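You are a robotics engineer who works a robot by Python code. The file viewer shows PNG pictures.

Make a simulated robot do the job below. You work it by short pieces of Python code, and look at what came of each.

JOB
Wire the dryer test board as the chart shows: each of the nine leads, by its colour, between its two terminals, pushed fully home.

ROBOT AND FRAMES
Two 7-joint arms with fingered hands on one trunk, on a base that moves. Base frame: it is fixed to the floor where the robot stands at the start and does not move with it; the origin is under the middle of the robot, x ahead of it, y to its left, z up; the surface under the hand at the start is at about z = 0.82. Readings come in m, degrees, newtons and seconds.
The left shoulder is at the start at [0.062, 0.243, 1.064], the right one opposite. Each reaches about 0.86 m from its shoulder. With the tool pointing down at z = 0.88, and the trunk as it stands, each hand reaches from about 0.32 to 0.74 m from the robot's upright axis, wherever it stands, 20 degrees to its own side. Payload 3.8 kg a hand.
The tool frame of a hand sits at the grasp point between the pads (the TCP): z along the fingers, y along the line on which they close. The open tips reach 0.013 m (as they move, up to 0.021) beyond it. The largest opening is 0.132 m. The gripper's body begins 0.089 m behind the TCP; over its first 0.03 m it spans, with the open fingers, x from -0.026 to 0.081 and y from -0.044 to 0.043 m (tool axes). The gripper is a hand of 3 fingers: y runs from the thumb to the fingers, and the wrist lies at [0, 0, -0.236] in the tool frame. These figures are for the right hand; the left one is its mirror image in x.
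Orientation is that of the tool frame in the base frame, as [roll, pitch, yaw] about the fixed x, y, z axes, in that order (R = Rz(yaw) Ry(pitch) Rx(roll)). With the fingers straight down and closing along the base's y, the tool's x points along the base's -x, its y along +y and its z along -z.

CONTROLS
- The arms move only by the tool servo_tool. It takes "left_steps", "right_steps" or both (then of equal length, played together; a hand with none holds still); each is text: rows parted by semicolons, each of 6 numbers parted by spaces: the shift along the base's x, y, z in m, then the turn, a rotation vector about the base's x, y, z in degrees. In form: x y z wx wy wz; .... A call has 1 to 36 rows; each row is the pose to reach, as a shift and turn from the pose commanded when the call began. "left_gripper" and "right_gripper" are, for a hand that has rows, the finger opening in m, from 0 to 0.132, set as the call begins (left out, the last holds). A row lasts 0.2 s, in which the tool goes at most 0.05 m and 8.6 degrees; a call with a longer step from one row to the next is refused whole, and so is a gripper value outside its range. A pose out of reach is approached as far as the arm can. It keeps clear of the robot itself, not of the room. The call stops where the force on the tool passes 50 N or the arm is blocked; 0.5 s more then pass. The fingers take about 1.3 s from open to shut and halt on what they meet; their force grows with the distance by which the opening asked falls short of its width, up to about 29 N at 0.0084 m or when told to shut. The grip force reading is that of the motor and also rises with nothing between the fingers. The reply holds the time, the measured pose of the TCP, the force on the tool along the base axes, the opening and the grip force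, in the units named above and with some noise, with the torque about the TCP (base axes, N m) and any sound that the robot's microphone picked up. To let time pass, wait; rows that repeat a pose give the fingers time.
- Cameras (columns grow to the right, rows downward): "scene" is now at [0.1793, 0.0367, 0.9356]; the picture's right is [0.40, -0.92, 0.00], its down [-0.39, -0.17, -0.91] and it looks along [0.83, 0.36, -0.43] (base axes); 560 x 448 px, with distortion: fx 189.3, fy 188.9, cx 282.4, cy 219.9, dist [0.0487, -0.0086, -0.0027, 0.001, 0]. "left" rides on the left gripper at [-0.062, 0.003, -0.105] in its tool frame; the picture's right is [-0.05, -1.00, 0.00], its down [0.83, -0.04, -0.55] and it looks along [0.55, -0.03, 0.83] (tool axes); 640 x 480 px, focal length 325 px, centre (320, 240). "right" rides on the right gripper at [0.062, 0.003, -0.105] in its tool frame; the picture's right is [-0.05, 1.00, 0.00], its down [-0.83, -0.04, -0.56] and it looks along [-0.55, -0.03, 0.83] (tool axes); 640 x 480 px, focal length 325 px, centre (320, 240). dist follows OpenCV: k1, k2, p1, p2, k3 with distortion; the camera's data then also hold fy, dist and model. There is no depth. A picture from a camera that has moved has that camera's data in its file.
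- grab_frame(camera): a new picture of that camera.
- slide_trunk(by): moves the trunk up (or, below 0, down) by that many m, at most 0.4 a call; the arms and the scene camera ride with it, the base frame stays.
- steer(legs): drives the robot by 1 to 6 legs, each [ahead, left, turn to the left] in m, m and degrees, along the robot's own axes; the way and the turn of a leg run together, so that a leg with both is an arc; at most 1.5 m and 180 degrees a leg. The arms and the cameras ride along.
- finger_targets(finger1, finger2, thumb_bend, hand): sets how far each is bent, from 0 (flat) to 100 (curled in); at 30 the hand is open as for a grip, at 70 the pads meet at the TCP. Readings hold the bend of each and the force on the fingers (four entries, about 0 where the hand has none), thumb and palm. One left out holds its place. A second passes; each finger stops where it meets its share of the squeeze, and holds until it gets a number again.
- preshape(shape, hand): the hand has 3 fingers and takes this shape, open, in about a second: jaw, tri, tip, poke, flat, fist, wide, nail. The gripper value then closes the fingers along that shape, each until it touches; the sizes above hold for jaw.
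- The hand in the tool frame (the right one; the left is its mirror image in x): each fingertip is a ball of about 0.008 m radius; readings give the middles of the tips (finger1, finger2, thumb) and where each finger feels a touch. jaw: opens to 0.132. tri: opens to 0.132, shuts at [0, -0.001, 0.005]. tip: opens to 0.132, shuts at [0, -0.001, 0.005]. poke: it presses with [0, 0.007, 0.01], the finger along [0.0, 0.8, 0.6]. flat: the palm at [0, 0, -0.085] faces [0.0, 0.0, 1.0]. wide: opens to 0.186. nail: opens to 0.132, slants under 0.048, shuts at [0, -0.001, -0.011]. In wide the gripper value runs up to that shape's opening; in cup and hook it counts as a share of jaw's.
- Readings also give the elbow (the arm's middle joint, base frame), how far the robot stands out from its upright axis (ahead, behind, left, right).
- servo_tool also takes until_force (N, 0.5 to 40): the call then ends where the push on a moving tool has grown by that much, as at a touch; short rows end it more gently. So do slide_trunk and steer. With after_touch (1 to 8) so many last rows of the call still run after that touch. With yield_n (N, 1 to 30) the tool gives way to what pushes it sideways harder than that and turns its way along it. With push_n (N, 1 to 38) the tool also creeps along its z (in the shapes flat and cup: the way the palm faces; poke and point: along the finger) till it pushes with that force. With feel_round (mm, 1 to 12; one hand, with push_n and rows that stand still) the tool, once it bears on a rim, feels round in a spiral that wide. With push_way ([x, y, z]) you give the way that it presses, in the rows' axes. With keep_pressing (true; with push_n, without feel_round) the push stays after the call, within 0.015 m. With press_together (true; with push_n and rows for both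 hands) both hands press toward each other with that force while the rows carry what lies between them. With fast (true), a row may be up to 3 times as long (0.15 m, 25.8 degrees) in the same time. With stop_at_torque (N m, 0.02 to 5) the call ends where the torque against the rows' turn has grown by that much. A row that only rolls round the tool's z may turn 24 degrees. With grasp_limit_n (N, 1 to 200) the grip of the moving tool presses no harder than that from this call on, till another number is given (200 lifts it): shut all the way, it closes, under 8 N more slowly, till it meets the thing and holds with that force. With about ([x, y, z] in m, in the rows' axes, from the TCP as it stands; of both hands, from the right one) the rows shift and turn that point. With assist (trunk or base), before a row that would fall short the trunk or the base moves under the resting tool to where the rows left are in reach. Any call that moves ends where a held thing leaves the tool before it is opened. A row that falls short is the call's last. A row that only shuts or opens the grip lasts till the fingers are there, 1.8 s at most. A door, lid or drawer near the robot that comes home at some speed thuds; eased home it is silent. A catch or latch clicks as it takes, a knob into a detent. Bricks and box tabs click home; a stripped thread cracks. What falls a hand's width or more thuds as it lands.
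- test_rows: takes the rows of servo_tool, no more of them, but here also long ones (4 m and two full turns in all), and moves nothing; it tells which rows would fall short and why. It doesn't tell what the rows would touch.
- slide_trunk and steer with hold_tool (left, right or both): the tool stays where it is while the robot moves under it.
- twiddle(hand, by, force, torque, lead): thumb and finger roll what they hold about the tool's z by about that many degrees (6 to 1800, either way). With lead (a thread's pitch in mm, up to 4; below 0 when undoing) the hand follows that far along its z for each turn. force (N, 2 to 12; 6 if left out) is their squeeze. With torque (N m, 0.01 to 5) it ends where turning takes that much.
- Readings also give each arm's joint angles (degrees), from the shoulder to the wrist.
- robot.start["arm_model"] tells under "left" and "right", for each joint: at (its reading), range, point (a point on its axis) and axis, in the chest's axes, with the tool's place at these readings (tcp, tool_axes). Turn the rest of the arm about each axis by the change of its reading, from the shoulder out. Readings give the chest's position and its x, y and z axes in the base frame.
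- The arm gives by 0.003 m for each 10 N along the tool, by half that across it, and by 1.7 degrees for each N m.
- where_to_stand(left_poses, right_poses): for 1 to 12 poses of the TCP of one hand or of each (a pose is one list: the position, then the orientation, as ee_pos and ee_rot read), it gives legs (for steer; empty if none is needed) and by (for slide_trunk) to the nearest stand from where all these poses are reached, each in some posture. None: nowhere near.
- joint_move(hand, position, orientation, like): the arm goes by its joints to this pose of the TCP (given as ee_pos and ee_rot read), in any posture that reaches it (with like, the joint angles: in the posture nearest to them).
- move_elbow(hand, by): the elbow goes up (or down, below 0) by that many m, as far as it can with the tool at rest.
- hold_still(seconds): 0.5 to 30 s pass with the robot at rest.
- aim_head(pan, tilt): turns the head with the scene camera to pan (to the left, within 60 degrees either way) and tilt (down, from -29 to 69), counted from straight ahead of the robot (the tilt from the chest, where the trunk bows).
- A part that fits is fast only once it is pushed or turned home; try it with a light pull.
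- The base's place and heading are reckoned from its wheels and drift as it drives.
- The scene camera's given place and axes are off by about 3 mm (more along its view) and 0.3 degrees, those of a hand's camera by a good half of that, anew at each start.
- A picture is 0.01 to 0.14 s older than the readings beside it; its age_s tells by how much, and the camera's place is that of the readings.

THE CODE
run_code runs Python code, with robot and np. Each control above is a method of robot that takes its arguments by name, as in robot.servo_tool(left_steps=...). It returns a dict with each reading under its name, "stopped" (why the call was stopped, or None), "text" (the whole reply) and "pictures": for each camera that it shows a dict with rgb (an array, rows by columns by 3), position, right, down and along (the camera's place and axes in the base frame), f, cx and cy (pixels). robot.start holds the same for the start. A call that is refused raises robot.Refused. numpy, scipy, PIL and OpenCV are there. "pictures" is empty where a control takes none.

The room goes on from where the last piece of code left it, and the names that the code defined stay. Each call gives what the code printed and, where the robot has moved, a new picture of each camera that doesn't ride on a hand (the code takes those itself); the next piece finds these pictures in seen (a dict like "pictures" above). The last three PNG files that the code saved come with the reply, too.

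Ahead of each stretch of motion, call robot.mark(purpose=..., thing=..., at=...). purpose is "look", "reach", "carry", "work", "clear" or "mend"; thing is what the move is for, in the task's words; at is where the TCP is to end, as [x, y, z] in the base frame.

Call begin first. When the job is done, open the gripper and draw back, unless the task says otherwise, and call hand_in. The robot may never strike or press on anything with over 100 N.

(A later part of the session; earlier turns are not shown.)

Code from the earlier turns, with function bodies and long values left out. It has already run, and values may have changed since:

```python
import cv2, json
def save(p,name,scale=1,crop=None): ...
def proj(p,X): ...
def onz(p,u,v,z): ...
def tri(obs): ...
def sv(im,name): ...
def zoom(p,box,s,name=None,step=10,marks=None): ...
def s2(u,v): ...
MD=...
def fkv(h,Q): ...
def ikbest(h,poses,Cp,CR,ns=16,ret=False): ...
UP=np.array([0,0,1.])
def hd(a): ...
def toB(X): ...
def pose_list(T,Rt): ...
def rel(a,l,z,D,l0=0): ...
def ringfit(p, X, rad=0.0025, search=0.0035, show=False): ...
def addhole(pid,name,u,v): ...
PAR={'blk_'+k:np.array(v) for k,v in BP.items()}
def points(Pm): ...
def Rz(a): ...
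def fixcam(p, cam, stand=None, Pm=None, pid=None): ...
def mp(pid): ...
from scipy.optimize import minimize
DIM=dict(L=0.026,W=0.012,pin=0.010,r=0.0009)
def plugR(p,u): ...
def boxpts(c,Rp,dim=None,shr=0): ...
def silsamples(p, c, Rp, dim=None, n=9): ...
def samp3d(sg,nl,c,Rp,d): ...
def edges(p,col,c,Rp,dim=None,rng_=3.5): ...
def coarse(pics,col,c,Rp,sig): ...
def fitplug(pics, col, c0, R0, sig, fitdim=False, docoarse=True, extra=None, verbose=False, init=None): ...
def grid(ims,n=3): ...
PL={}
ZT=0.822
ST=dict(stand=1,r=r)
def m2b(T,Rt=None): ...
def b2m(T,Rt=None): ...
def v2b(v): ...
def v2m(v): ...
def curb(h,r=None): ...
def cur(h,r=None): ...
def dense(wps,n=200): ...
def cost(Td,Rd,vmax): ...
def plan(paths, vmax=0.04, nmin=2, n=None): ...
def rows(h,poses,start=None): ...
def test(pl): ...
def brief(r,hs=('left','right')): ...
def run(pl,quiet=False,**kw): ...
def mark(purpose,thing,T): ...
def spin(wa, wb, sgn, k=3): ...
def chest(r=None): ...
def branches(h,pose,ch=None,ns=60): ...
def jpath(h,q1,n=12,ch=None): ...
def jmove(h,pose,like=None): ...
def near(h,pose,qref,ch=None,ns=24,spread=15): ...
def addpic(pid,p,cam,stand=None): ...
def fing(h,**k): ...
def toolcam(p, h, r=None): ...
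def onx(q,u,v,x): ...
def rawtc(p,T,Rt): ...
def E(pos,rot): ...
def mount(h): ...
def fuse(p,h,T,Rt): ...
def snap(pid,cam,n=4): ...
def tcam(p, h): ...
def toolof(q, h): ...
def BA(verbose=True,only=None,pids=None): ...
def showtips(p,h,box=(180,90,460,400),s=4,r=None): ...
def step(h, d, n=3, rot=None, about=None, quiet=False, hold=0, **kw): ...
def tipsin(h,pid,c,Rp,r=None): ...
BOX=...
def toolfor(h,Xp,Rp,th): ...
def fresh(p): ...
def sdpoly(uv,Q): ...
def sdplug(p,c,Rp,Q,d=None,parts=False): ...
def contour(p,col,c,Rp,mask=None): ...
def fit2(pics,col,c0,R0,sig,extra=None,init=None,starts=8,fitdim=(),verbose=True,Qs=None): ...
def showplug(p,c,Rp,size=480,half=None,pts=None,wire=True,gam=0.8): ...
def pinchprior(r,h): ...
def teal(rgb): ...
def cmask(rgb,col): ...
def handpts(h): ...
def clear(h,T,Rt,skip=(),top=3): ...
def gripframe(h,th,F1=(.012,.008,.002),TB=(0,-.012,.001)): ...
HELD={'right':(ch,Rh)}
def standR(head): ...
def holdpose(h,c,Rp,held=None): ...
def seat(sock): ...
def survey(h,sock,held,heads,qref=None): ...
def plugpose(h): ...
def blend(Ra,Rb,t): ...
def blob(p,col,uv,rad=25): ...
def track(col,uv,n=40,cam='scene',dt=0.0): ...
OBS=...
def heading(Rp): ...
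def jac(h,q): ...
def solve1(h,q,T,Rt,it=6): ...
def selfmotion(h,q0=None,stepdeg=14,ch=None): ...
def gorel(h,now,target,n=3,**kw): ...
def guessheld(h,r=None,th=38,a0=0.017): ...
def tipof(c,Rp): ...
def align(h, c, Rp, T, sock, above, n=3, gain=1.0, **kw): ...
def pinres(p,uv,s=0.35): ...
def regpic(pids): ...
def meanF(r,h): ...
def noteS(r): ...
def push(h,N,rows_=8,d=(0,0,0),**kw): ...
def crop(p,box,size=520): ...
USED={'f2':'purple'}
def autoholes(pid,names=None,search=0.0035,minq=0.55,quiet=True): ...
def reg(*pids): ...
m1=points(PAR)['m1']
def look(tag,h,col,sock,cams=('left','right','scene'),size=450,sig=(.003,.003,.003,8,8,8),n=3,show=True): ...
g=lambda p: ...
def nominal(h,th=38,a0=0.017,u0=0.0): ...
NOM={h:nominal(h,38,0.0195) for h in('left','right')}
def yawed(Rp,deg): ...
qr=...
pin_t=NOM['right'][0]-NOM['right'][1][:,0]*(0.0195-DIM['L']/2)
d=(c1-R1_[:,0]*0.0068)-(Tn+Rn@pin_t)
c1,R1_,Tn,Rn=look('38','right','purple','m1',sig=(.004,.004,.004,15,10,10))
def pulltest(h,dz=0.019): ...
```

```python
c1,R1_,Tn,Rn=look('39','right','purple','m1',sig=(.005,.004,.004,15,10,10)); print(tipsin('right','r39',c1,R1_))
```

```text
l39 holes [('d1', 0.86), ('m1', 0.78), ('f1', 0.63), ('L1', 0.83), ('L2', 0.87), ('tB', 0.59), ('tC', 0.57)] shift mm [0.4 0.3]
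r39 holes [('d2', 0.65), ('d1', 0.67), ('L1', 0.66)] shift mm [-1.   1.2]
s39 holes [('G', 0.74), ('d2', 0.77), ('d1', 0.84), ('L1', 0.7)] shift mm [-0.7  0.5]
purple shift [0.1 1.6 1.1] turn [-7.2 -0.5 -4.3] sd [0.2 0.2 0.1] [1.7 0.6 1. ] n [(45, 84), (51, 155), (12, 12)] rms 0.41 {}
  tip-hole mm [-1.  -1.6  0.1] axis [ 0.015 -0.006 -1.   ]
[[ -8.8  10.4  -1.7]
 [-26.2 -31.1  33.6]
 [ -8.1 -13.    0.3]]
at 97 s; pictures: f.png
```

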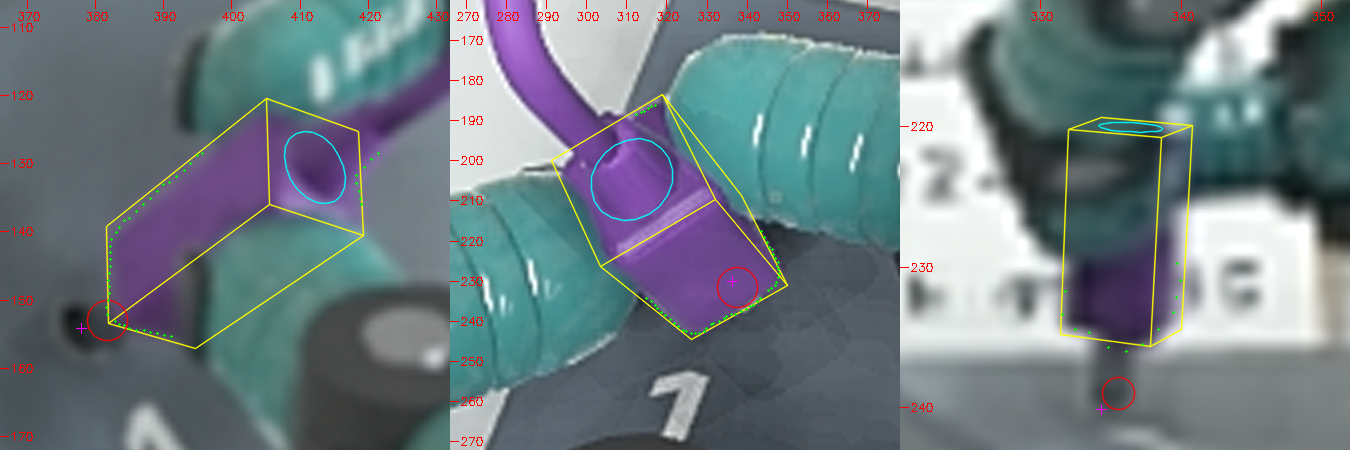

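```python
HELD['right']=(Rn.T@(c1-Tn),Rn.T@R1_)
mark('work','purple lead, into motor 1',cur('right')[0]-[0,0,0.012])
step('right',[0.001,0.0013,0.0003],1,quiet=True)
z0=cur('right')[0][2]
r=step('right',[0,0,-0.009],6,until_force=3.0,quiet=True); print('went down mm',(z0-cur('right')[0][2])*1e3,meanF(r,'right'))
c1,R1_,Tn,Rn=look('40','right','purple','m1',n=2)
dep=tipof(c1,R1_)-m1
if dep[2]<-0.0015 and np.hypot(*dep[:2])<0.0013:
    r=push('right',17,12)
    c1,R1_,Tn,Rn=look('41','right','purple','m1',sig=(.004,.004,.004,15,10,10),n=2)
```

```text
went down mm 3.0000000000000027 [ 0.82469996 -0.78731822 -0.5       ]
l40 holes [('d1', 0.85), ('m1', 0.63), ('f1', 0.63), ('L1', 0.83), ('L2', 0.87), ('tB', 0.59), ('tC', 0.57)] shift mm [0.4 0.2]
r40 holes [('d2', 0.65), ('d1', 0.65), ('mE', 0.68), ('L1', 0.63)] shift mm [0.7 0.4]
s40 holes [('G', 0.75), ('d2', 0.78), ('d1', 0.83), ('L1', 0.71), ('L2', 0.56), ('h2', 0.8), ('h1', 0.77), ('tB', 0.55)] shift mm [-0.6  0.5]
purple shift [-0.  -0.1 -0.2] turn [-4.5  0.8  2.2] sd [0.2 0.1 0.1] [1.8 0.7 1. ] n [(41, 76), (52, 154), (15, 15)] rms 0.6 {}
  tip-hole mm [ 0.7 -0.7 -2.4] axis [ 0.051 -0.022 -0.998]
push 17 down 9.0 z [ 0.1536 -0.1487  0.8965] F [ 1.7 -1.  12.6] [22.8, 0.0, 0.0, 0.1, 19.9, 0.1] [0.0123, 0.0067, 0.0002] [-0.0001, -0.0128, -0.0034] None ['heard: snap']
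l41 holes [('d1', 0.85), ('f1', 0.65), ('L1', 0.83), ('L2', 0.87), ('tB', 0.6), ('tC', 0.58)] shift mm [ 0.4 -0.1]
r41 holes [('L1', 0.65), ('s2', 0.85)] shift mm [1.1 0.8]
s41 holes [('G', 0.73), ('d2', 0.85), ('d1', 0.74), ('N', 0.56), ('L1', 0.68), ('L2', 0.6), ('h2', 0.79), ('h1', 0.76)] shift mm [-0.5  0.4]
purple shift [-2.3 -0.   0.6] turn [-3.5 -0.3  2.6] sd [0.2 0.1 0.1] [1.6 0.5 0.8] n [(37, 69), (58, 162), (11, 11)] rms 0.41 {}
  tip-hole mm [ 0.8 -0.4 -9.5] axis [ 0.06  -0.036 -0.998]
at 102 s; pictures: scene, f.png
```

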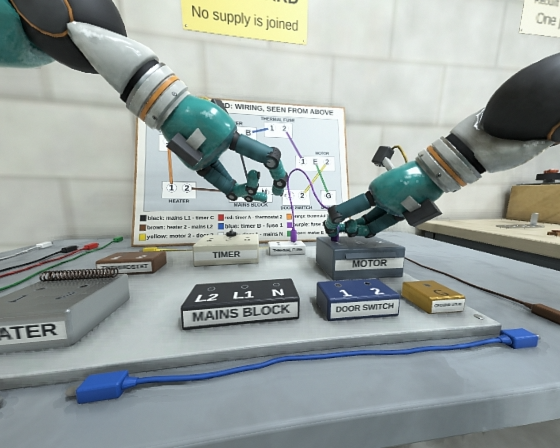

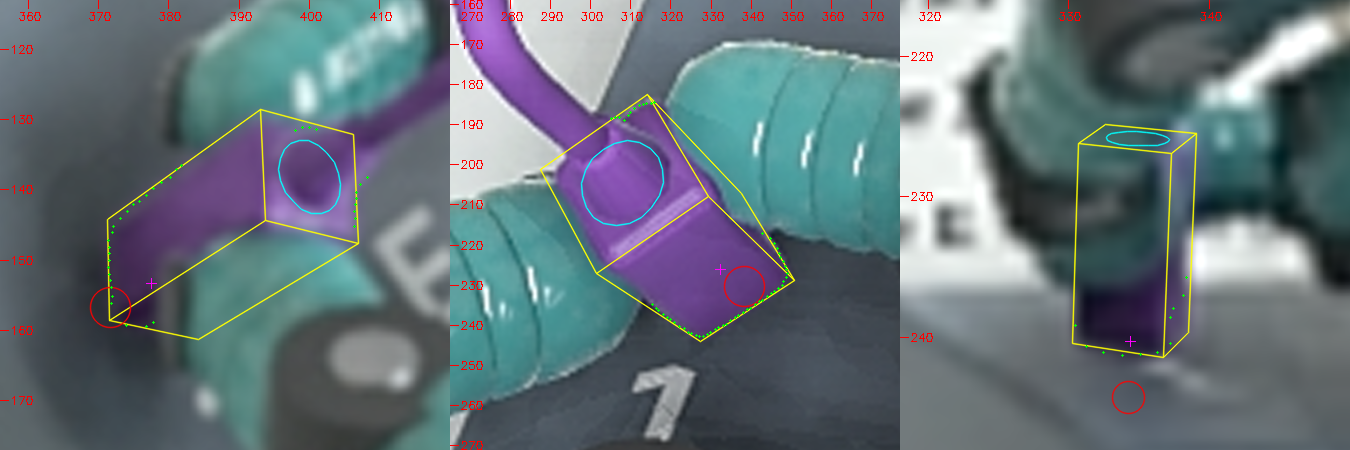

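```python
def pulltest(h,want=2.0):
    F=meanF(ST['r'],h)[2]; z1=cur(h)[0][2]; log=[round(F,1)]
    for k in range(4):
        dz=np.clip((F+want+0.3)*(0.00068 if k==0 else 0.0008),0.0012,0.012)
        r=step(h,[0,0,dz],3 if k==0 else 1,hold=2,quiet=True); F=meanF(r,h)[2]; log.append((round(dz*1e3,1),round(F,1),noteS(r)))
        if F<-want+0.7 or noteS(r): break
    print('pull',log,'rose',round((cur(h)[0][2]-z1)*1e3,1)); return F<-want+0.7 and not noteS(r)
ok=pulltest('right'); print(ok)
```

```text
pull [np.float64(12.6), (np.float64(10.1), np.float64(0.4), []), (np.float64(2.2), np.float64(-3.5), [])] rose 1.6
True
at 103 s; pictures: scene
```

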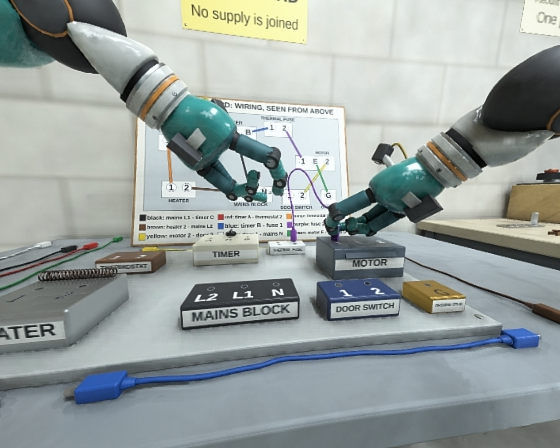

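```python
USED['m1']='purple'
def addplugbox(s):
    X=points(PAR)[s]; BOX['plug_'+s]=(X[0]-.007,X[0]+.007,X[1]-.007,X[1]+.007,X[2],X[2]+.036)
addplugbox('f2'); addplugbox('m1')
def handpts(h):
    s=1 if h=='right' else -1; P_=[]
    def cap(a,b,r0,r1,name,n=4):
        for t in np.linspace(0,1,n): P_.append((*(np.array(a)*(1-t)+np.array(b)*t),r0*(1-t)+r1*t,name))
    cap((.012,.006,.002),(.012,.025,-.015),.0075,.010,'f1'); cap((.012,.025,-.015),(.012,.040,-.047),.011,.013,'f1m'); cap((.012,.040,-.047),(.012,.03,-.09),.014,.015,'f1p')
    cap((0,-.0143,-.0015),(0,-.033,-.017),.0084,.010,'th'); cap((0,-.033,-.017),(0,-.047,-.047),.012,.014,'thm'); cap((0,-.047,-.047),(0,-.03,-.09),.015,.016,'thp')
    cap((-.012,-.021,-.043),(-.012,-.002,-.029),.008,.011,'f2'); cap((-.012,-.002,-.029),(-.012,.029,-.043),.011,.013,'f2m'); cap((-.012,.029,-.043),(-.012,.03,-.09),.013,.015,'f2p')
    for x in(-.026,0,.028):
        for y in(-.044,-.022,0,.022,.044):
            for z in(-.089,-.114,-.138): P_.append((x*(1 if abs(y)<.04 else .5),y,z,.001,'palm'))
    cap((.066,.003,-.106),(.08,.003,-.128),.013,.013,'cam',3); cap((-.04,0,-.106),(-.045,0,-.14),.011,.011,'lamp',3)
    cap((0,0,-.165),(0,0,-.24),.038,.05,'wrist')
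    A=np.array([p[:4] for p in P_],float); A[:,0]*=s
    return A[:,:3],A[:,3],[p[4] for p in P_]
HP={h:handpts(h) for h in('left','right')}
def basemap(r=None):
    x,y,hdg=(r or ST['r'])['robot x, y, heading']; X=b2m([x,y,0]); return X[0],X[1],hdg-np.degrees(PAR['st_%d'%ST['stand']][2])
print(basemap(),chest())
def chest_at(a,l,yaw=0): 
    Ry=Rz(np.radians(yaw)); return np.array([a,l,0])+Ry@np.array([0.041,0,1.074]),Ry@np.array([[0.892,0,0.452],[0,1,0],[-0.452,0,0.892]])
def best(h,pose,ch,ns=24):
    Q,ok,marg,el=ikbest(h,[pose],*ch,ns=ns,ret=True); m=ok&(Q[:,5]>0)&(Q[:,1]<100)&(Q[:,2]<25)&(Q[:,3]>35)
    if not m.any(): return None
    i=np.where(m)[0][marg[m].argmax()]; return int(marg[i]),Q[i].round().astype(int).tolist(),round(float(el[i,2]),2)
PICK={h:nominal(h,36,0.019,0.0026) for h in('left','right')}
def pickpose(h,c,head): return holdpose(h,[c[0],c[1],ZT+0.0056],plugR(hd(head),UP),PICK[h])
def inspose(h,s,head,dz=0): return holdpose(h,seat(s)+[0,0,dz],standR(head),NOM[h])
jobs=[('right','pick',pickpose('right',[-0.021,-0.2605],275)),('right','f1/0',inspose('right','f1',0)),('right','f1/12',inspose('right','f1',12)),('left','tB/-50',inspose('left','tB',-50)),('left','f1/-15',inspose('left','f1',-15)),('right','tB/35',inspose('right','tB',35))]
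for h,n,ps_ in jobs:
    print(h,n,clear(h,*ps_,skip=('table',)))
    for st_ in[(-0.37,-0.13),(-0.42,-0.13),(-0.42,-0.2)]: print('    ',st_,best(h,ps_,chest_at(*st_)))
```

```text
(np.float64(-0.34282803019079916), np.float64(-0.0011098106074992834), np.float64(0.10340041368737118)) (array([-0.30156601, -0.0025847 ,  1.0741    ]), array([[ 8.93144570e-01,  1.50103904e-03,  4.49716278e-01],
       [-1.21134151e-03,  9.99961498e-01, -8.24323429e-04],
       [-4.49700000e-01,  2.00000000e-04,  8.93200000e-01]]))
right pick [('board/f1', -1), ('G/f1m', 5), ('G/f1', 7)]
     (-0.37, -0.13) (16, [137, 33, -108, 128, -83, 91, -41], 1.2)
     (-0.42, -0.13) (23, [136, 36, -109, 120, -86, 92, -50], 1.19)
     (-0.42, -0.2) (23, [138, 24, -107, 108, -80, 92, -52], 1.19)
right f1/0 [('plug_f2/f1', 2), ('plug_f2/f1m', 4), ('timer/thm', 9)]
     (-0.37, -0.13) (36, [131, 20, -106, 86, -126, 78, 51], 1.15)
     (-0.42, -0.13) (38, [131, 18, -109, 74, -123, 70, 45], 1.14)
     (-0.42, -0.2) (28, [127, 5, -101, 55, -124, 73, 36], 1.1)
right f1/12 [('plug_f2/f1', -3), ('plug_f2/f1m', -3), ('fuse/th', 10)]
     (-0.37, -0.13) (28, [127, 28, -102, 95, -135, 73, 44], 1.14)
     (-0.42, -0.13) (32, [129, 26, -107, 83, -131, 63, 40], 1.14)
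     (-0.42, -0.2) (36, [129, 14, -104, 68, -127, 64, 35], 1.12)
left tB/-50 [('knob/f1m', -2), ('knob/f1', -2), ('timer/f2m', 7)]
     (-0.37, -0.13) (29, [63, 62, -27, 115, -121, 56, -49], 0.95)
     (-0.42, -0.13) (40, [92, 73, -67, 104, -111, 33, -42], 1.07)
     (-0.42, -0.2) (43, [61, 61, -19, 100, -109, 57, -69], 0.94)
left f1/-15 [('plug_f2/thm', -7), ('plug_f2/th', -5), ('timer/f1m', 1)]
     (-0.37, -0.13) (17, [114, 54, -92, 114, -147, 72, 33], 1.1)
     (-0.42, -0.13) (18, [110, 51, -87, 103, -146, 67, 24], 1.08)
     (-0.42, -0.2) (18, [113, 62, -95, 108, -146, 58, 26], 1.11)
right tB/35 [('timer/th', 9), ('timer/f2m', 9), ('timer/f1', 10)]
     (-0.37, -0.13) (25, [130, 30, -102, 97, -138, 55, 32], 1.16)
     (-0.42, -0.13) (24, [116, 30, -86, 86, -140, 57, 12], 1.09)
     (-0.42, -0.2) (36, [131, 16, -105, 72, -127, 46, 22], 1.14)
at 103 s; pictures: none, as the robot has not moved
```

```python
def circ(c,r,n=24): t=np.linspace(0,2*np.pi,n); return np.array(c)+np.stack([r*np.cos(t),r*np.sin(t),0*t],1)
kc=np.array([0.2645,0.040,0.8727]); ims=[]
for pid,hf in(('l14',45),('r14',22),('scene1',14)):
    q=mp(pid); u=proj(q,kc+[0,0,0.005]); box=(int(u[0]-hf),int(u[1]-hf),int(u[0]-hf)+2*hf,int(u[1]-hf)+2*hf)
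    ims.append(cv2.resize(zoom(q,box,500/(2*hf),marks=list(proj(q,circ(kc,0.010)))+list(proj(q,circ(kc+[0,0,0.010],0.010)))+[proj(q,kc+[0,0,0.015])]),(500,500)))
sv(np.hstack(ims),'f.png')
```

```text
at 103 s; pictures: f.png
```

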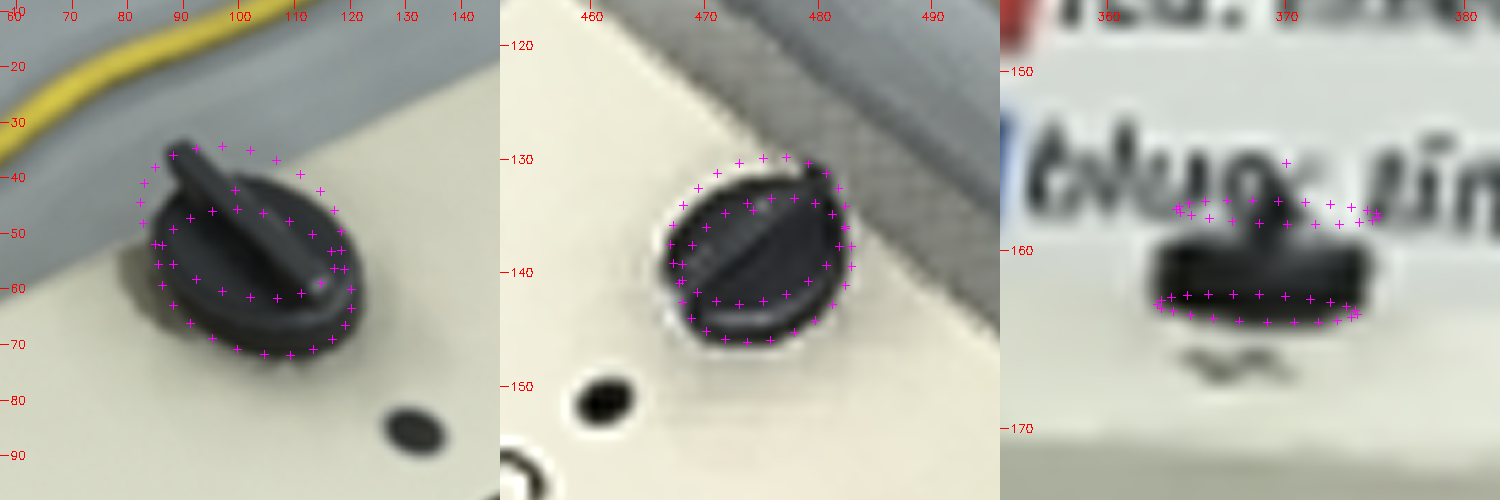

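```python
for k in [k for k in BOX if k.startswith('plug_')]: del BOX[k]
BOX['knob']=(.254,.276,.038,.042,.8,.885); BOX['timer']=(.19,.274,-.017,.096,.8,.8727)
CYL={'knobdisc':(0.2645,0.040,0.0107,0.8795)}
def addplugbox(s):
    X=points(PAR)[s]; CYL['plug_'+s]=(X[0],X[1],0.0072,X[2]+0.027); CYL['wire_'+s]=(X[0],X[1],0.003,X[2]+0.05)
addplugbox('f2'); addplugbox('m1')
def clear(h,T,Rt,skip=(),top=3,extra=()):
    X,rad,nm=HP[h]; W=X@Rt.T+T; out={}; sds={}
    for k,b in BOX.items():
        lo=np.array(b[0::2]); hi=np.array(b[1::2]); d=np.maximum(lo-W,W-hi); sds[k]=np.linalg.norm(np.maximum(d,0),axis=1)+np.minimum(d.max(1),0)-rad
    cy=dict(CYL); pts=points(PAR)
    for s in extra: cy['plug_'+s]=(pts[s][0],pts[s][1],0.0072,pts[s][2]+0.027); cy['wire_'+s]=(pts[s][0],pts[s][1],0.003,pts[s][2]+0.05)
    for k,(a,l,r_,zt) in cy.items():
        d=np.stack([np.hypot(W[:,0]-a,W[:,1]-l)-r_,W[:,2]-zt],1); sds[k]=np.linalg.norm(np.maximum(d,0),axis=1)+np.minimum(d.max(1),0)-rad
    for k,sd in sds.items():
        if k in skip: continue
        i=sd.argmin(); out[k+'/'+nm[i]]=round(float(sd[i])*1e3)
    return sorted(out.items(),key=lambda kv:kv[1])[:top]
for h,s,hs in(('right','f1',(-20,-12,-5,5)),('left','tB',(-60,-45,-30,-15))):
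    for hdg in hs: ps_=inspose(h,s,hdg); print(h,s,hdg,clear(h,*ps_),best(h,ps_,chest_at(-0.40,-0.14)))
```

```text
right f1 -20 [('fuse/th', 10), ('timer/f2', 10), ('plug_f2/f1', 10)] (27, [127, 5, -101, 53, -119, 87, 46], 1.1)
right f1 -12 [('plug_f2/f1', 8), ('fuse/th', 10), ('timer/thm', 11)] (32, [132, 9, -109, 65, -115, 79, 49], 1.13)
right f1 -5 [('plug_f2/f1', 6), ('fuse/th', 10), ('timer/thm', 11)] (37, [130, 14, -106, 72, -122, 77, 47], 1.13)
right f1 5 [('plug_f2/f1', 2), ('wire_f2/f1', 6), ('fuse/th', 10)] (35, [129, 21, -105, 81, -128, 72, 44], 1.14)
left tB -60 [('knob/f1m', 1), ('knobdisc/f1m', 6), ('timer/f2m', 9)] (43, [64, 56, -20, 101, -106, 59, -76], 0.93)
left tB -45 [('knob/f1m', 5), ('timer/f2m', 9), ('knobdisc/f1m', 9)] (0, [149, 63, -147, 110, 161, 15, 77], 1.25)
left tB -30 [('timer/f2m', 9), ('knob/f1', 11), ('knobdisc/f1', 14)] (23, [79, 66, -49, 116, -140, 60, -11], 1.01)
left tB -15 [('timer/f2m', 9), ('knob/f1', 16), ('knobdisc/f1', 18)] (18, [108, 67, -86, 118, -146, 66, 24], 1.1)
at 103 s; pictures: none, as the robot has not moved
```

```python
Tr,Rr=cur('right'); u=-hd(40)
wr=[(Tr+u*0.014+[0,-0.008,0.02],yawed(Rr,6)),(Tr+u*0.03+[0,-0.045,0.06],yawed(Rr,25)),(np.array([0.07,-0.23,1.0]),yawed(Rr,45))]
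wl=[holdpose('left',[0.13,0.20,1.02],standR(-65),NOM['left'])]
pl=plan({'right':wr,'left':wl},vmax=0.03); tx=test(pl); print(len(pl['left']),tx[:200])
if 'short' not in tx:
    mark('clear','purple lead',wr[-1][0])
    r=fing('right',finger1=65.5,thumb_bend=56)
    pl=plan({'right':wr,'left':wl},vmax=0.03); run(pl)
```

```text
11 every row is in reach
left fingertips at the last pose, as now bent (base frame): [[0.513, 0.471, 1.021], [0.451, 0.473, 1.046], [0.48, 0.443, 1.03]]
right fingertips at the last pose, as now bent (ba
t 104.3 stopped: None {}
  right map [ 0.1517 -0.1506  0.8996] z [ 0.63  0.47 -0.62] F [ 0.3 -0.4  0.8] gap 0.031 grip 0.2 bend [63.0, 100.0, 44.0] ff [0.0, 0.0, 0.0, 0.0, 0.1, 0.0]
     tips [[0.0118, 0.019, 0.005], [-0.0121, -0.0214, -0.0427], [0.0007, -0.0253, -0.0008]] q [79.1, 91.1, -57.8, 140.8, 44.9, -42.0, 166.1] {}
t 106.9 stopped: None {"left joints allow a turn about the tool's z of": [80.0, -330.0], "right joints allow a turn about the tool's z of": [130.0, -210.0]}
  >> left joints allow a turn about the tool's z of: [80.0, -330.0]
  >> right joints allow a turn about the tool's z of: [130.0, -210.0]
  right map [ 0.0679 -0.2309  0.9999] z [ 0.11  0.78 -0.61] F [ 0.9 -0.6  0.2] gap 0.0285 grip 0.0 bend [65.0, 100.0, 57.0] ff [0.0, 0.0, 0.0, 0.1, 0.0, 0.0]
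     tips [[0.0121, 0.0168, 0.0052], [-0.0121, -0.0214, -0.0427], [0.0007, -0.0253, -0.0008]] q [83.8, 115.5, -56.6, 121.2, 157.1, -54.4, 38.8] {}
  left map [0.1268 0.2041 1.0223] z [ 0.46 -0.65 -0.61] F [ 0.1 -0.7  0.1] gap 0.0289 grip 0.1 bend [64.0, 100.0, 58.0] ff [0.0, 0.0, 0.0, 0.0, 0.1, 0.0]
     tips [[-0.0125, 0.0186, 0.0046], [0.0122, -0.0218, -0.0438], [0.0008, -0.0239, -0.0001]] q [87.7, 113.7, -51.6, 130.4, -53.6, 34.3, -86.0] {}
   off target mm [-2.1 -0.9 -0.1] deg 0.25
   off target mm [-1.6 -0.4  1.1] deg 0.28
at 107 s; pictures: scene
```

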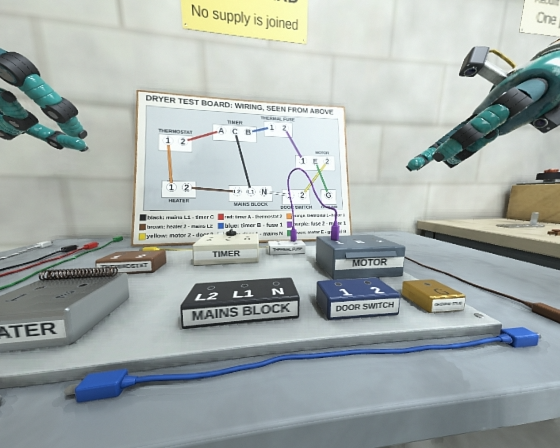

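```python
q=mp('r2'); print('leg behind',onz(q,473,155,0).round(2),'edge',onz(q,560,168,0).round(2),onz(q,639,138,0).round(2),onz(q,465,210,0).round(2))
q0=mp('right0'); s0=mp('scene0'); s14=mp('s14')
for z in(0.82,0.86,0.9): print(z,'bench edge',onz(q0,0,148,z).round(2),onz(q0,150,345,z).round(2),'scene',onz(s14,420,220,z).round(2),onz(s14,559,240,z).round(2))
print(tri([(s0,*s2(1312,393)),(s14,421,219.5)]))
BOX['bench']=(-0.06,0.56,-1.5,-0.6,0,0.92)
ql,qr=snap('l42','left',2),snap('r42','right',3); ps=snap('s42','scene',3); ql,qr,qs=reg('l42','r42','s42')
ims=[]
for s_,hd_ in(('m1',38),('f2',-27)):
    X=points(PAR)[s_]; a,b=fit2([qr,qs],'purple',seat(s_),standR(hd_),[.002,.002,.002,20,5,5],starts=4); print(s_,((tipof(a,b)-X)*1e3).round(1),b[:,0].round(3)); ims+=[showplug(qr,a,b,380),showplug(qs,a,b,380)]
sv(np.hstack(ims),'f.png')
```

```text
leg behind [-1.29 -0.75  0.  ] edge [-1.77 -1.23  0.  ] [-1.81 -1.63  0.  ] [-1.79 -0.68  0.  ]
0.82 bench edge [-0.03 -0.64  0.82] [ 0.35 -0.62  0.82] scene [ 0.74 -0.87  0.82] [ 0.31 -0.9   0.82]
0.86 bench edge [-0.04 -0.6   0.86] [ 0.31 -0.58  0.86] scene [ 0.49 -0.62  0.86] [ 0.18 -0.65  0.86]
0.9 bench edge [-0.04 -0.55  0.9 ] [ 0.26 -0.54  0.9 ] scene [ 0.23 -0.38  0.9 ] [ 0.05 -0.4   0.9 ]
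(array([ 0.45633938, -0.59895566,  0.8645164 ]), [array([ 0.6 , -0.82]), array([-0.13,  0.54])])
l42 holes [('G', 0.72), ('f1', 0.71), ('tB', 0.72), ('tC', 0.7), ('tA', 0.7)] shift mm [-0.5  1.9]
r42 holes [('d2', 0.86), ('d1', 0.85), ('mE', 0.76), ('N', 0.75), ('L1', 0.8), ('L2', 0.8)] shift mm [-1.3  1.5]
s42 holes [('G', 0.79), ('d2', 0.8), ('d1', 0.74), ('mE', 0.57), ('N', 0.65), ('L1', 0.7), ('L2', 0.63), ('h2', 0.78)] shift mm [-0.6  0.4]
purple shift [ 0.6 -0.8 -0.3] turn [-13.2   0.9   1.1] sd [0.5 0.1 0.3] [1.4 1.2 0.7] n [(86, 142), (39, 51)] rms 0.33 {}
m1 [  0.3   0.7 -10.6] [ 0.025 -0.003 -1.   ]
purple shift [-0.  -1.4 -0.5] turn [-0.5 -0.8  3.2] sd [0.5 0.5 0.2] [1.6 0.7 1.7] n [(95, 96), (30, 54)] rms 0.3 {}
f2 [ 0.2  0.1 -9.9] [-0.038 -0.043 -0.998]
at 107 s; pictures: f.png
```

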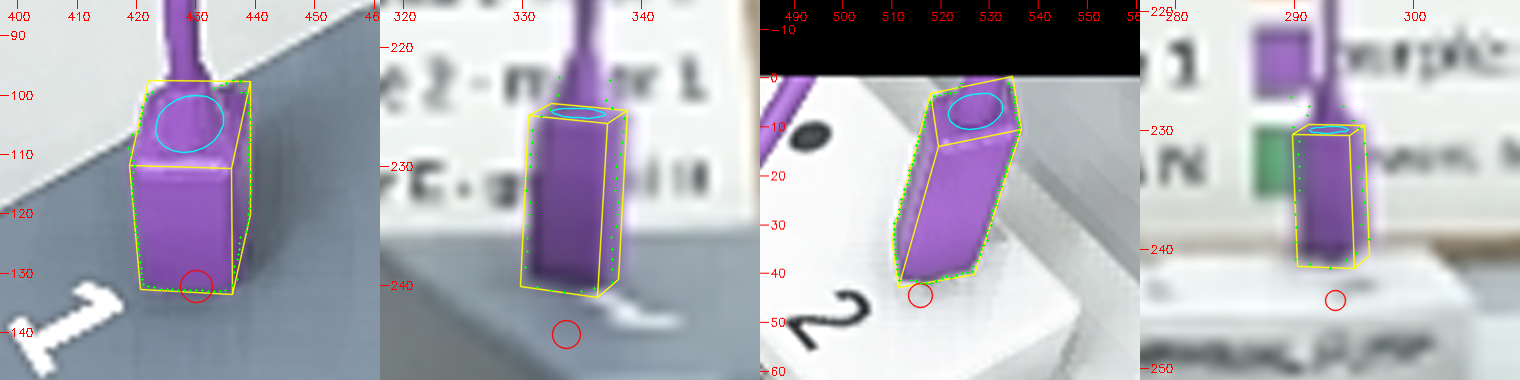

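```python
CNT=[42]
def tag(): CNT[0]+=1; return str(CNT[0])
def drive(a,l,yaw=0.0,**kw):
    x,y,hg=basemap(); d=Rz(-np.radians((hg+yaw)/2))@np.array([a-x,l-y,0])
    r=robot.steer(legs=[[float(d[0]),float(d[1]),float(yaw-hg)]],**kw); ST['r']=r; n=ST['stand']+1
    PAR['st_%d'%n]=PAR['st_%d'%(n-1)].copy(); ST['stand']=n; print('stopped',r['stopped'],noteS(r))
    t=tag(); pids=[]
    for c_ in('left','right','scene'):
        snap(c_[0]+t,c_,2)
        if autoholes(c_[0]+t,search=0.005): pids.append(c_[0]+t)
    BA(False,only=lambda k:k=='st_%d'%n or (k.startswith('pic_') and k[4:] in pids),pids=pids)
    print('drift',((PAR['st_%d'%n]-PAR['st_%d'%(n-1)])*1e3).round(1),'base',np.round(basemap(),3)); return t
mark('reach','blue lead, right plug',[-0.02,-0.26,0.835])
t=drive(-0.40,-0.14)
cbl,Rbl=PL['blR']; print(cbl,Rbl[:,0])
pk=pickpose('right',[-0.021,-0.2605],275); pre=(pk[0]+[-0.012,-0.012,0.085],pk[1])
b=best('right',pre,chest(),40); print(b,best('right',pk,chest(),40),ST['r']['right_joint angles'])
X,Rx,pts=jpath('right',b[1],9); print(np.c_[X,Rx[:,:,2],pts[:,3]].round(2)); print([clear('right',a,b_,top=1)[0] for a,b_ in zip(X,Rx)])
```

```text
stopped None []
l43 holes [('G', 0.78), ('d2', 0.91), ('m2', 0.78), ('mE', 0.82), ('f1', 0.7), ('N', 0.93), ('L1', 0.72), ('L2', 0.75), ('tB', 0.67), ('tC', 0.67), ('tA', 0.64)] shift mm [1.2 0. ]
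r43 holes [('G', 0.81), ('d2', 0.85), ('d1', 0.89), ('m2', 0.77)] shift mm [-0.2  0.5]
s43 holes [('G', 0.81), ('d2', 0.74)] shift mm [-0.7  0.7]
drift [-0.1  0.1  2.2] base [-0.4   -0.144 -0.023]
[-0.01240386 -0.26045399  0.82778966] [ 7.77522213e-03 -9.99969530e-01  6.96283340e-04]
(17, [146, 40, -103, 126, -74, 96, -51], 1.25) (22, [136, 33, -109, 121, -84, 91, -47], 1.19) [83.8, 115.5, -56.6, 121.1, 157.1, -54.4, 38.9]
[[ 0.01 -0.37  1.    0.11  0.78 -0.61 -0.28 -0.68  1.18]
 [ 0.11 -0.36  0.98  0.41  0.67 -0.62 -0.24 -0.68  1.16]
 [ 0.17 -0.29  1.03  0.6   0.7  -0.38 -0.19 -0.67  1.14]
 [ 0.15 -0.19  1.1   0.48  0.88 -0.06 -0.14 -0.64  1.14]
 [ 0.03 -0.1   1.14  0.03  1.    0.08 -0.1  -0.61  1.15]
 [-0.11 -0.07  1.1  -0.51  0.85 -0.12 -0.06 -0.56  1.17]
 [-0.19 -0.13  0.99 -0.74  0.39 -0.54 -0.04 -0.51  1.19]
 [-0.15 -0.22  0.91 -0.45 -0.19 -0.87 -0.03 -0.45  1.22]
 [-0.03 -0.27  0.92  0.21 -0.57 -0.8  -0.04 -0.39  1.25]]
[('bench/lamp', 153), ('motor/th', 137), ('motor/thm', 128), ('wire_m1/thm', 143), ('wire_m1/thp', 182), ('door/cam', 167), ('door/cam', 145), ('table/f1m', 107), ('G/f1', 69)]
at 109 s; pictures: scene
```

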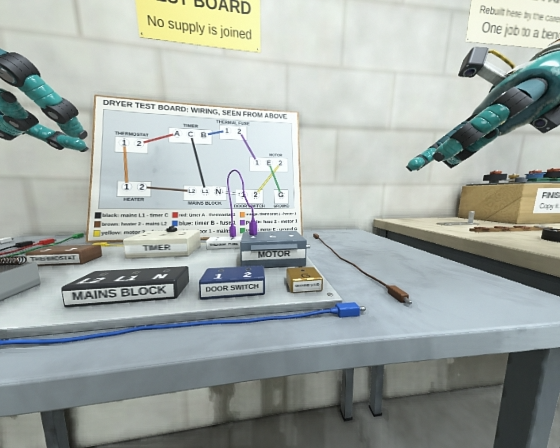

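```python
def jseg(h,q0,q1,n=10,ch=None):
    Cp_,CR_=ch or chest(); Q=np.array(q0,float)+(np.array(q1,float)-q0)*np.linspace(0,1,n)[:,None]
    X,Rx,pts,_=fkv(h,Q); return X@CR_.T+Cp_,CR_@Rx,pts@CR_.T+Cp_
q0=np.array(ST['r']['right_joint angles']); q1=np.array(b[1],float); ch=chest(); lo,hi=MD['right']['rg'].T
def obj(m):
    A=jseg('right',q0,m,8,ch); B_=jseg('right',m,q1,8,ch); X=np.vstack([A[0],B_[0]]); W=np.vstack([A[2][:,5],B_[2][:,5]])
    L_=np.linalg.norm(np.diff(X,axis=0),axis=1).sum()+0.5*np.linalg.norm(np.diff(W,axis=0),axis=1).sum()
    return L_+10*np.clip(0.97-A[0][:,2],0,None).sum()+10*np.clip(0.915-B_[0][:,2],0,None).sum()+5*np.clip(-0.09-X[:,0],0,None).sum()+5*np.clip(X[:,0]-0.1,0,None).sum()+0.02*np.clip(15-np.minimum(m-lo,hi-m),0,None).sum()+0.0003*(np.abs(m-q0).sum()+np.abs(q1-m).sum())
res_=min((minimize(obj,np.array(s0_,float),method='Powell',options=dict(maxfev=1500)) for s0_ in([100,90,-72,122,-30,5,-120],[100,95,-72,122,60,-5,-60],[120,70,-90,122,-40,40,-100])),key=lambda s:s.fun)
m_=res_.x; print(res_.fun,m_.round())
for a_,b_ in((q0,m_),(m_,q1)):
    X,Rx,pts=jseg('right',a_,b_,6); print(np.c_[X,Rx[:,:,2],pts[:,3]].round(2)); print([clear('right',a,c_,top=1)[0] for a,c_ in zip(X,Rx)])
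```

```text
1.93922733889467 [ 154.   73. -111.  130.  -43.   57.   39.]
[[ 0.01 -0.37  1.    0.11  0.78 -0.61 -0.28 -0.68  1.18]
 [ 0.13 -0.37  1.    0.52  0.6  -0.61 -0.24 -0.68  1.16]
 [ 0.17 -0.29  1.09  0.67  0.7  -0.24 -0.2  -0.67  1.16]
 [ 0.08 -0.17  1.15  0.29  0.96 -0.04 -0.15 -0.64  1.18]
 [-0.06 -0.13  1.08 -0.23  0.89 -0.38 -0.13 -0.6   1.22]
 [-0.08 -0.21  0.97 -0.21  0.33 -0.92 -0.12 -0.56  1.27]]
[('bench/lamp', 153), ('motor/th', 153), ('motor/thp', 171), ('wire_m1/thp', 184), ('wire_m1/thp', 201), ('G/thm', 134)]
[[-0.08 -0.21  0.97 -0.21  0.33 -0.92 -0.12 -0.56  1.27]
 [-0.08 -0.23  0.95 -0.21  0.11 -0.97 -0.1  -0.53  1.27]
 [-0.08 -0.25  0.93 -0.16 -0.11 -0.98 -0.08 -0.5   1.27]
 [-0.06 -0.27  0.92 -0.07 -0.3  -0.95 -0.06 -0.46  1.27]
 [-0.05 -0.27  0.92  0.06 -0.46 -0.89 -0.05 -0.43  1.26]
 [-0.03 -0.27  0.92  0.21 -0.57 -0.8  -0.04 -0.39  1.25]]
[('G/thm', 134), ('table/f1', 114), ('table/f1', 98), ('table/f1', 88), ('G/f1', 79), ('G/f1', 69)]
at 109 s; pictures: none, as the robot has not moved
```

```python
m_=np.array([148,72,-106,129,-43,57,35.]); X,Rx,pts=jseg('right',q0,m_,8); print(X.round(2).tolist())
r=jmove('right',(X[-1],Rx[-1]),m_)
pre=(pk[0]+[-0.004,-0.012,0.05],pk[1])
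pl=plan({'right':[pre]},vmax=0.03); tx=test(pl); print(len(pl['right']),tx[:200],[clear('right',*p_,top=1)[0] for p_ in pl['right'][-4:]])
if 'short' not in tx and not r['stopped']:
    run(pl); t=tag(); snap('r'+t,'right'); snap('s'+t,'scene',2); qr,qs=reg('r'+t,'s'+t)
    cbl,Rbl=fit2([qr,qs],'blue',np.r_[cbl[:2],ZT+0.0056],Rbl,[.003,.003,.0007,.5,.5,5],starts=3); print(cbl,Rbl[:,0]); print(tipsin('right','r'+t,cbl,Rbl))
    sv(np.hstack([cv2.resize(qr['rgb'],(800,600)),showplug(qr,cbl,Rbl,600)]),'f.png')
```

```text
[[0.01, -0.37, 1.0], [0.1, -0.38, 0.98], [0.16, -0.34, 1.02], [0.17, -0.27, 1.09], [0.1, -0.18, 1.14], [-0.0, -0.12, 1.12], [-0.08, -0.13, 1.04], [-0.08, -0.2, 0.96]]
t 114.9 stopped: None {}
  right map [-0.0809 -0.2027  0.9587] z [-0.26  0.35 -0.9 ] F [-0.2  0.8  0. ] gap 0.0285 grip 0.1 bend [65.0, 100.0, 57.0] ff [0.1, 0.1, 0.1, 0.0, 0.0, 0.0]
     tips [[0.0121, 0.0168, 0.0052], [-0.0121, -0.0214, -0.0427], [0.0007, -0.0253, -0.0008]] q [145.3, 72.7, -103.0, 129.1, -44.1, 58.1, 36.1] {}
19 every row is in reach
right fingertips at the last pose, as now bent (base frame): [[0.412, -0.023, 0.883], [0.357, -0.011, 0.917], [0.369, -0.023, 0.876]] [('G/f1', 48), ('G/f1', 44), ('G/f1', 42), ('G/f1', 41)]
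t 119.2 stopped: None {"right joints allow a turn about the tool's z of": [230.0, -120.0]}
  >> right joints allow a turn about the tool's z of: [230.0, -120.0]
  right map [-0.0244 -0.2707  0.8855] z [ 0.2  -0.56 -0.8 ] F [ 0.2 -0.4 -0.1] gap 0.0285 grip 0.0 bend [65.0, 100.0, 57.0] ff [0.0, 0.0, 0.0, 0.0, 0.1, 0.0]
     tips [[0.0121, 0.0168, 0.0052], [-0.0121, -0.0214, -0.0427], [0.0007, -0.0253, -0.0008]] q [139.0, 39.6, -101.6, 125.4, -79.5, 98.0, -49.2] {}
   off target mm [0.2 1.2 0.8] deg 0.45
r44 no holes
s44 holes [('G', 0.67), ('mE', 0.55)] shift mm [-1.8  1.4]
blue shift [-0.7  0.6 -1.6] turn [-2.8  0.3 -0.5] sd [0.2 0.  0.2] [0.6 0.6 0.2] n [(170, 247), (65, 92)] rms 0.51 {}
[-0.01177571 -0.2597875   0.82601881] [-0.00172242 -0.99998724 -0.00475004]
[[  9.3   6.1  57.6]
 [ -8.6 -48.9  89.1]
 [  4.1 -36.8  48.8]]
at 119 s; pictures: scene, f.png
```

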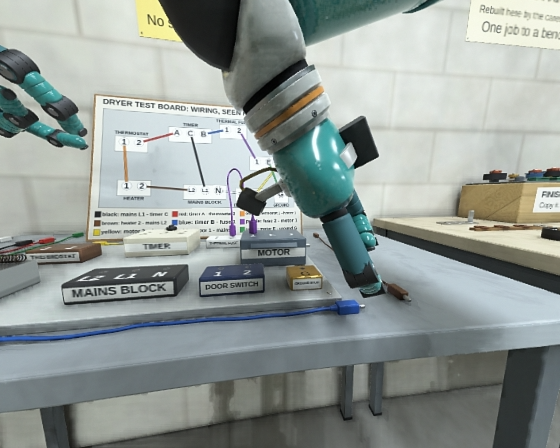

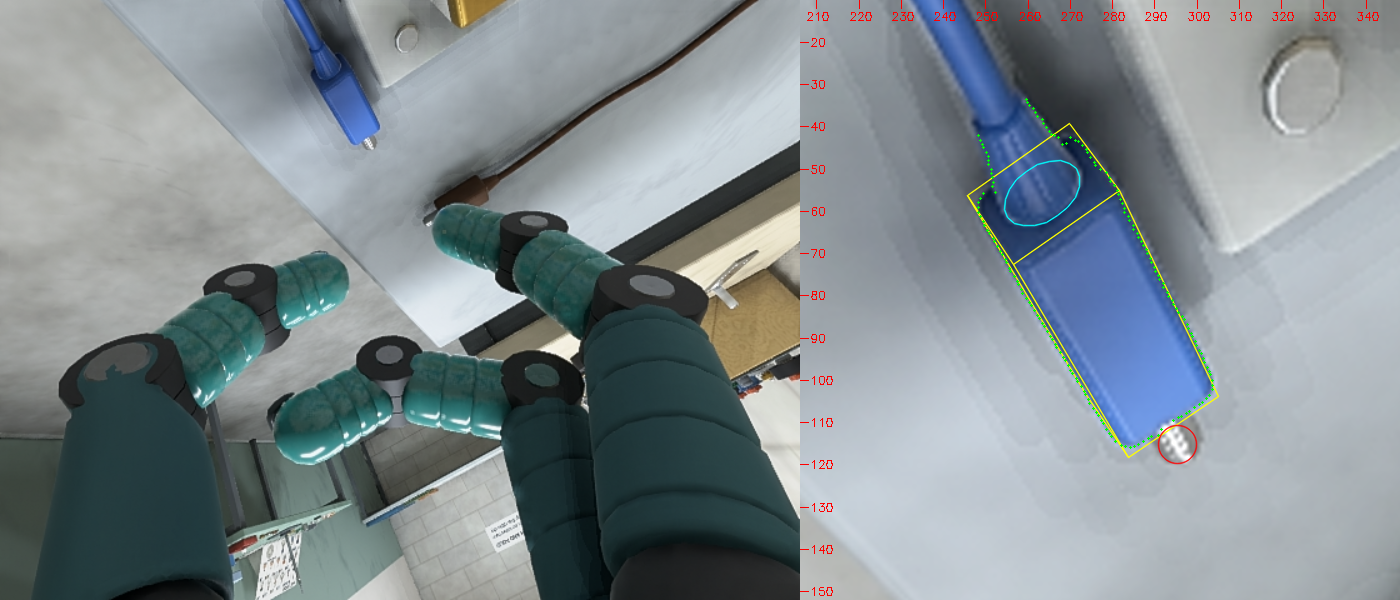

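```python
r=fing('right',finger1=67.5,thumb_bend=60.5)
OBS+=[('r'+t,'scFR',325.5,30.3,.5),('r'+t,'cFR',306.5,69.8,.6)]; regpic(['r'+t]); qr=fresh(mp('r'+t)); print(PAR['pic_r'+t].round(4))
cbl,Rbl=fit2([qr],'blue',np.r_[cbl[:2],0.827],plugR(hd(270),UP),[.003,.003,.0007,.3,.3,5],starts=2); print(cbl,Rbl[:,0])
now=toolof(qr,'right'); tp_=tipsin('right','r'+t,cbl,Rbl); print(tp_)
def leveled(h,now,tips,head,mid):
    # tool pose with the thumb-finger line level and square to the heading, its middle at mid
    t=np.array(tips); pin,G=gripframe(h,36,t[0]*[1 if h=='right' else -1,1,1],t[2]*[1 if h=='right' else -1,1,1]); Rt=plugR(hd(head),UP)@G.T
    return np.array(mid)-Rt@pin,Rt
tg=leveled('right',now,r['right_fingertips'],272,[cbl[0]+0.0005,cbl[1]-0.0105,ZT+0.019]); print(clear('right',*tg))
gorel('right',now,tg,5,quiet=True)
t=tag(); snap('r'+t,'right',3); qr=fresh(mp('r'+t))
cb2,Rb2=fit2([qr],'blue',cbl,Rbl,[.003,.003,.0007,.3,.3,3],starts=2); print(tipsin('right','r'+t,cb2,Rb2))
sv(showtips(qr,'right',(180,60,440,320),2.5),'f.png')
```

```text
t 120.1 stopped: None {}
  right map [-0.0244 -0.2708  0.8858] z [ 0.2  -0.56 -0.8 ] F [ 0.1  0.3 -0.3] gap 0.0188 grip 0.1 bend [67.0, 100.0, 61.0] ff [0.0, 0.1, 0.0, 0.0, 0.0, 0.0]
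     tips [[0.0119, 0.013, 0.0054], [-0.0121, -0.0214, -0.0427], [0.0002, -0.0187, -0.0017]] q [139.0, 39.6, -101.6, 125.4, -79.6, 98.0, -49.0] {}
[-0.0001  0.0008  0.0003 -0.001   0.0001 -0.0003]
blue shift [ 0.5 -0.6 -0.4] turn [-2.1  0.1 -0.1] sd [0.5 0.  0.6] [0.7 0.3 0.2] n [(171, 247)] rms 0.48 {}
[-0.01236722 -0.26023841  0.82661428] [-0.00183027 -0.99999782 -0.00100533]
[[  8.9   3.   55.7]
 [ -8.2 -48.5  89.4]
 [  6.  -31.2  52.7]]
[('board/f1', 4), ('G/f1m', 10), ('table/f1', 12)]
move mm [ 13.4  -2.8 -40.2] turn [-2.1  3.   6.9]
blue shift [-2.9  0.8  2. ] turn [ 1.   2.7 -0.2] sd [0.5 0.1 0.4] [0.8 0.8 0.3] n [(165, 271)] rms 0.57 {}
[[ 12.   18.   11.7]
 [ -2.1 -32.9  47.6]
 [ 13.2 -16.5  11. ]]
at 122 s; pictures: scene, f.png
```

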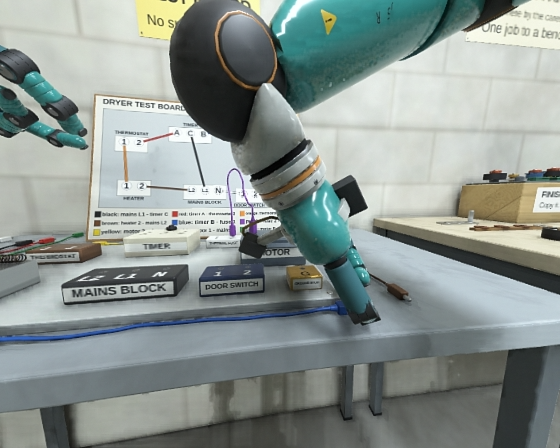

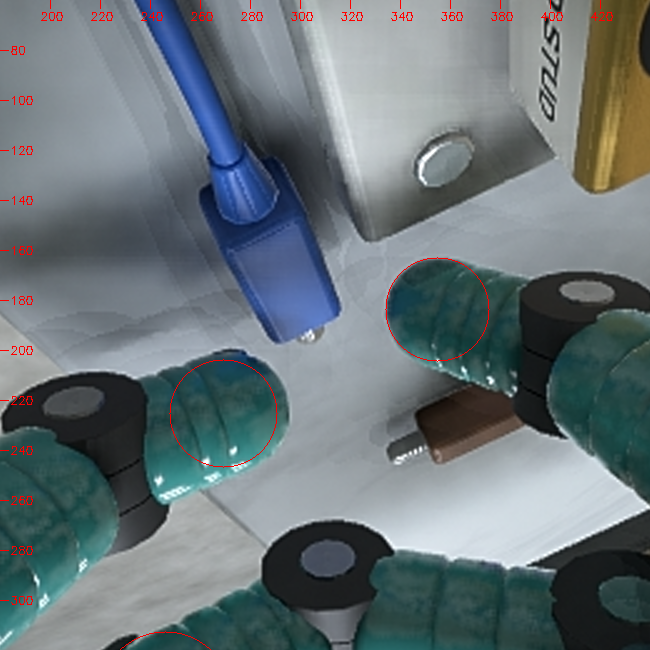

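```python
t=tag()
for c_ in ('right','left','scene'): snap(c_[0]+t,c_,3)
qr,ql,qs=reg('r'+t,'l'+t,'s'+t)
sv(np.hstack([np.asarray(qr['rgb']).astype(np.uint8),np.asarray(ql['rgb']).astype(np.uint8)]),'a.png')
save(qs,'b.png',2)
sv(showplug(qr,cb2,Rb2,640,half=90),'c.png')
brief(ST['r'])
print(tipsin('right','r'+t,cb2,Rb2))
```

```text
r46 no holes
l46 holes [('G', 0.67), ('d2', 0.87), ('m2', 0.78), ('mE', 0.77), ('f1', 0.7), ('N', 0.93), ('L1', 0.71), ('L2', 0.76), ('tB', 0.67), ('tC', 0.66), ('tA', 0.64)] shift mm [ 1.3 -0.1]
s46 holes [('G', 0.62)] shift mm [-0.9  0.6]
t 121.7 stopped: None {"right joints allow a turn about the tool's z of": [230.0, -110.0]}
  >> right joints allow a turn about the tool's z of: [230.0, -110.0]
  left map [0.071  0.0611 1.0228] z [ 0.46 -0.65 -0.61] F [-0.1  0.4 -0.6] gap 0.0289 grip 0.0 bend [64.0, 100.0, 58.0] ff [0.1, 0.0, 0.0, 0.1, 0.1, 0.0]
     tips [[-0.0125, 0.0186, 0.0046], [0.0122, -0.0218, -0.0438], [0.0008, -0.0239, -0.0001]] q [88.0, 113.9, -51.3, 130.4, -53.4, 34.7, -85.8] {}
  right map [-0.0107 -0.275   0.8447] z [ 0.22 -0.56 -0.79] F [ 0.1 -1.  -0.6] gap 0.0188 grip 0.1 bend [67.0, 100.0, 61.0] ff [0.0, 0.0, 0.1, 0.0, 0.1, 0.0]
     tips [[0.0119, 0.013, 0.0054], [-0.0121, -0.0214, -0.0427], [0.0002, -0.0187, -0.0017]] q [134.1, 37.4, -105.1, 123.5, -86.9, 96.6, -55.7] {}
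[[ 12.   18.   11.7]
 [ -2.1 -32.9  47.6]
 [ 13.2 -16.5  11. ]]
at 122 s; pictures: a.png, b.png, c.png
```

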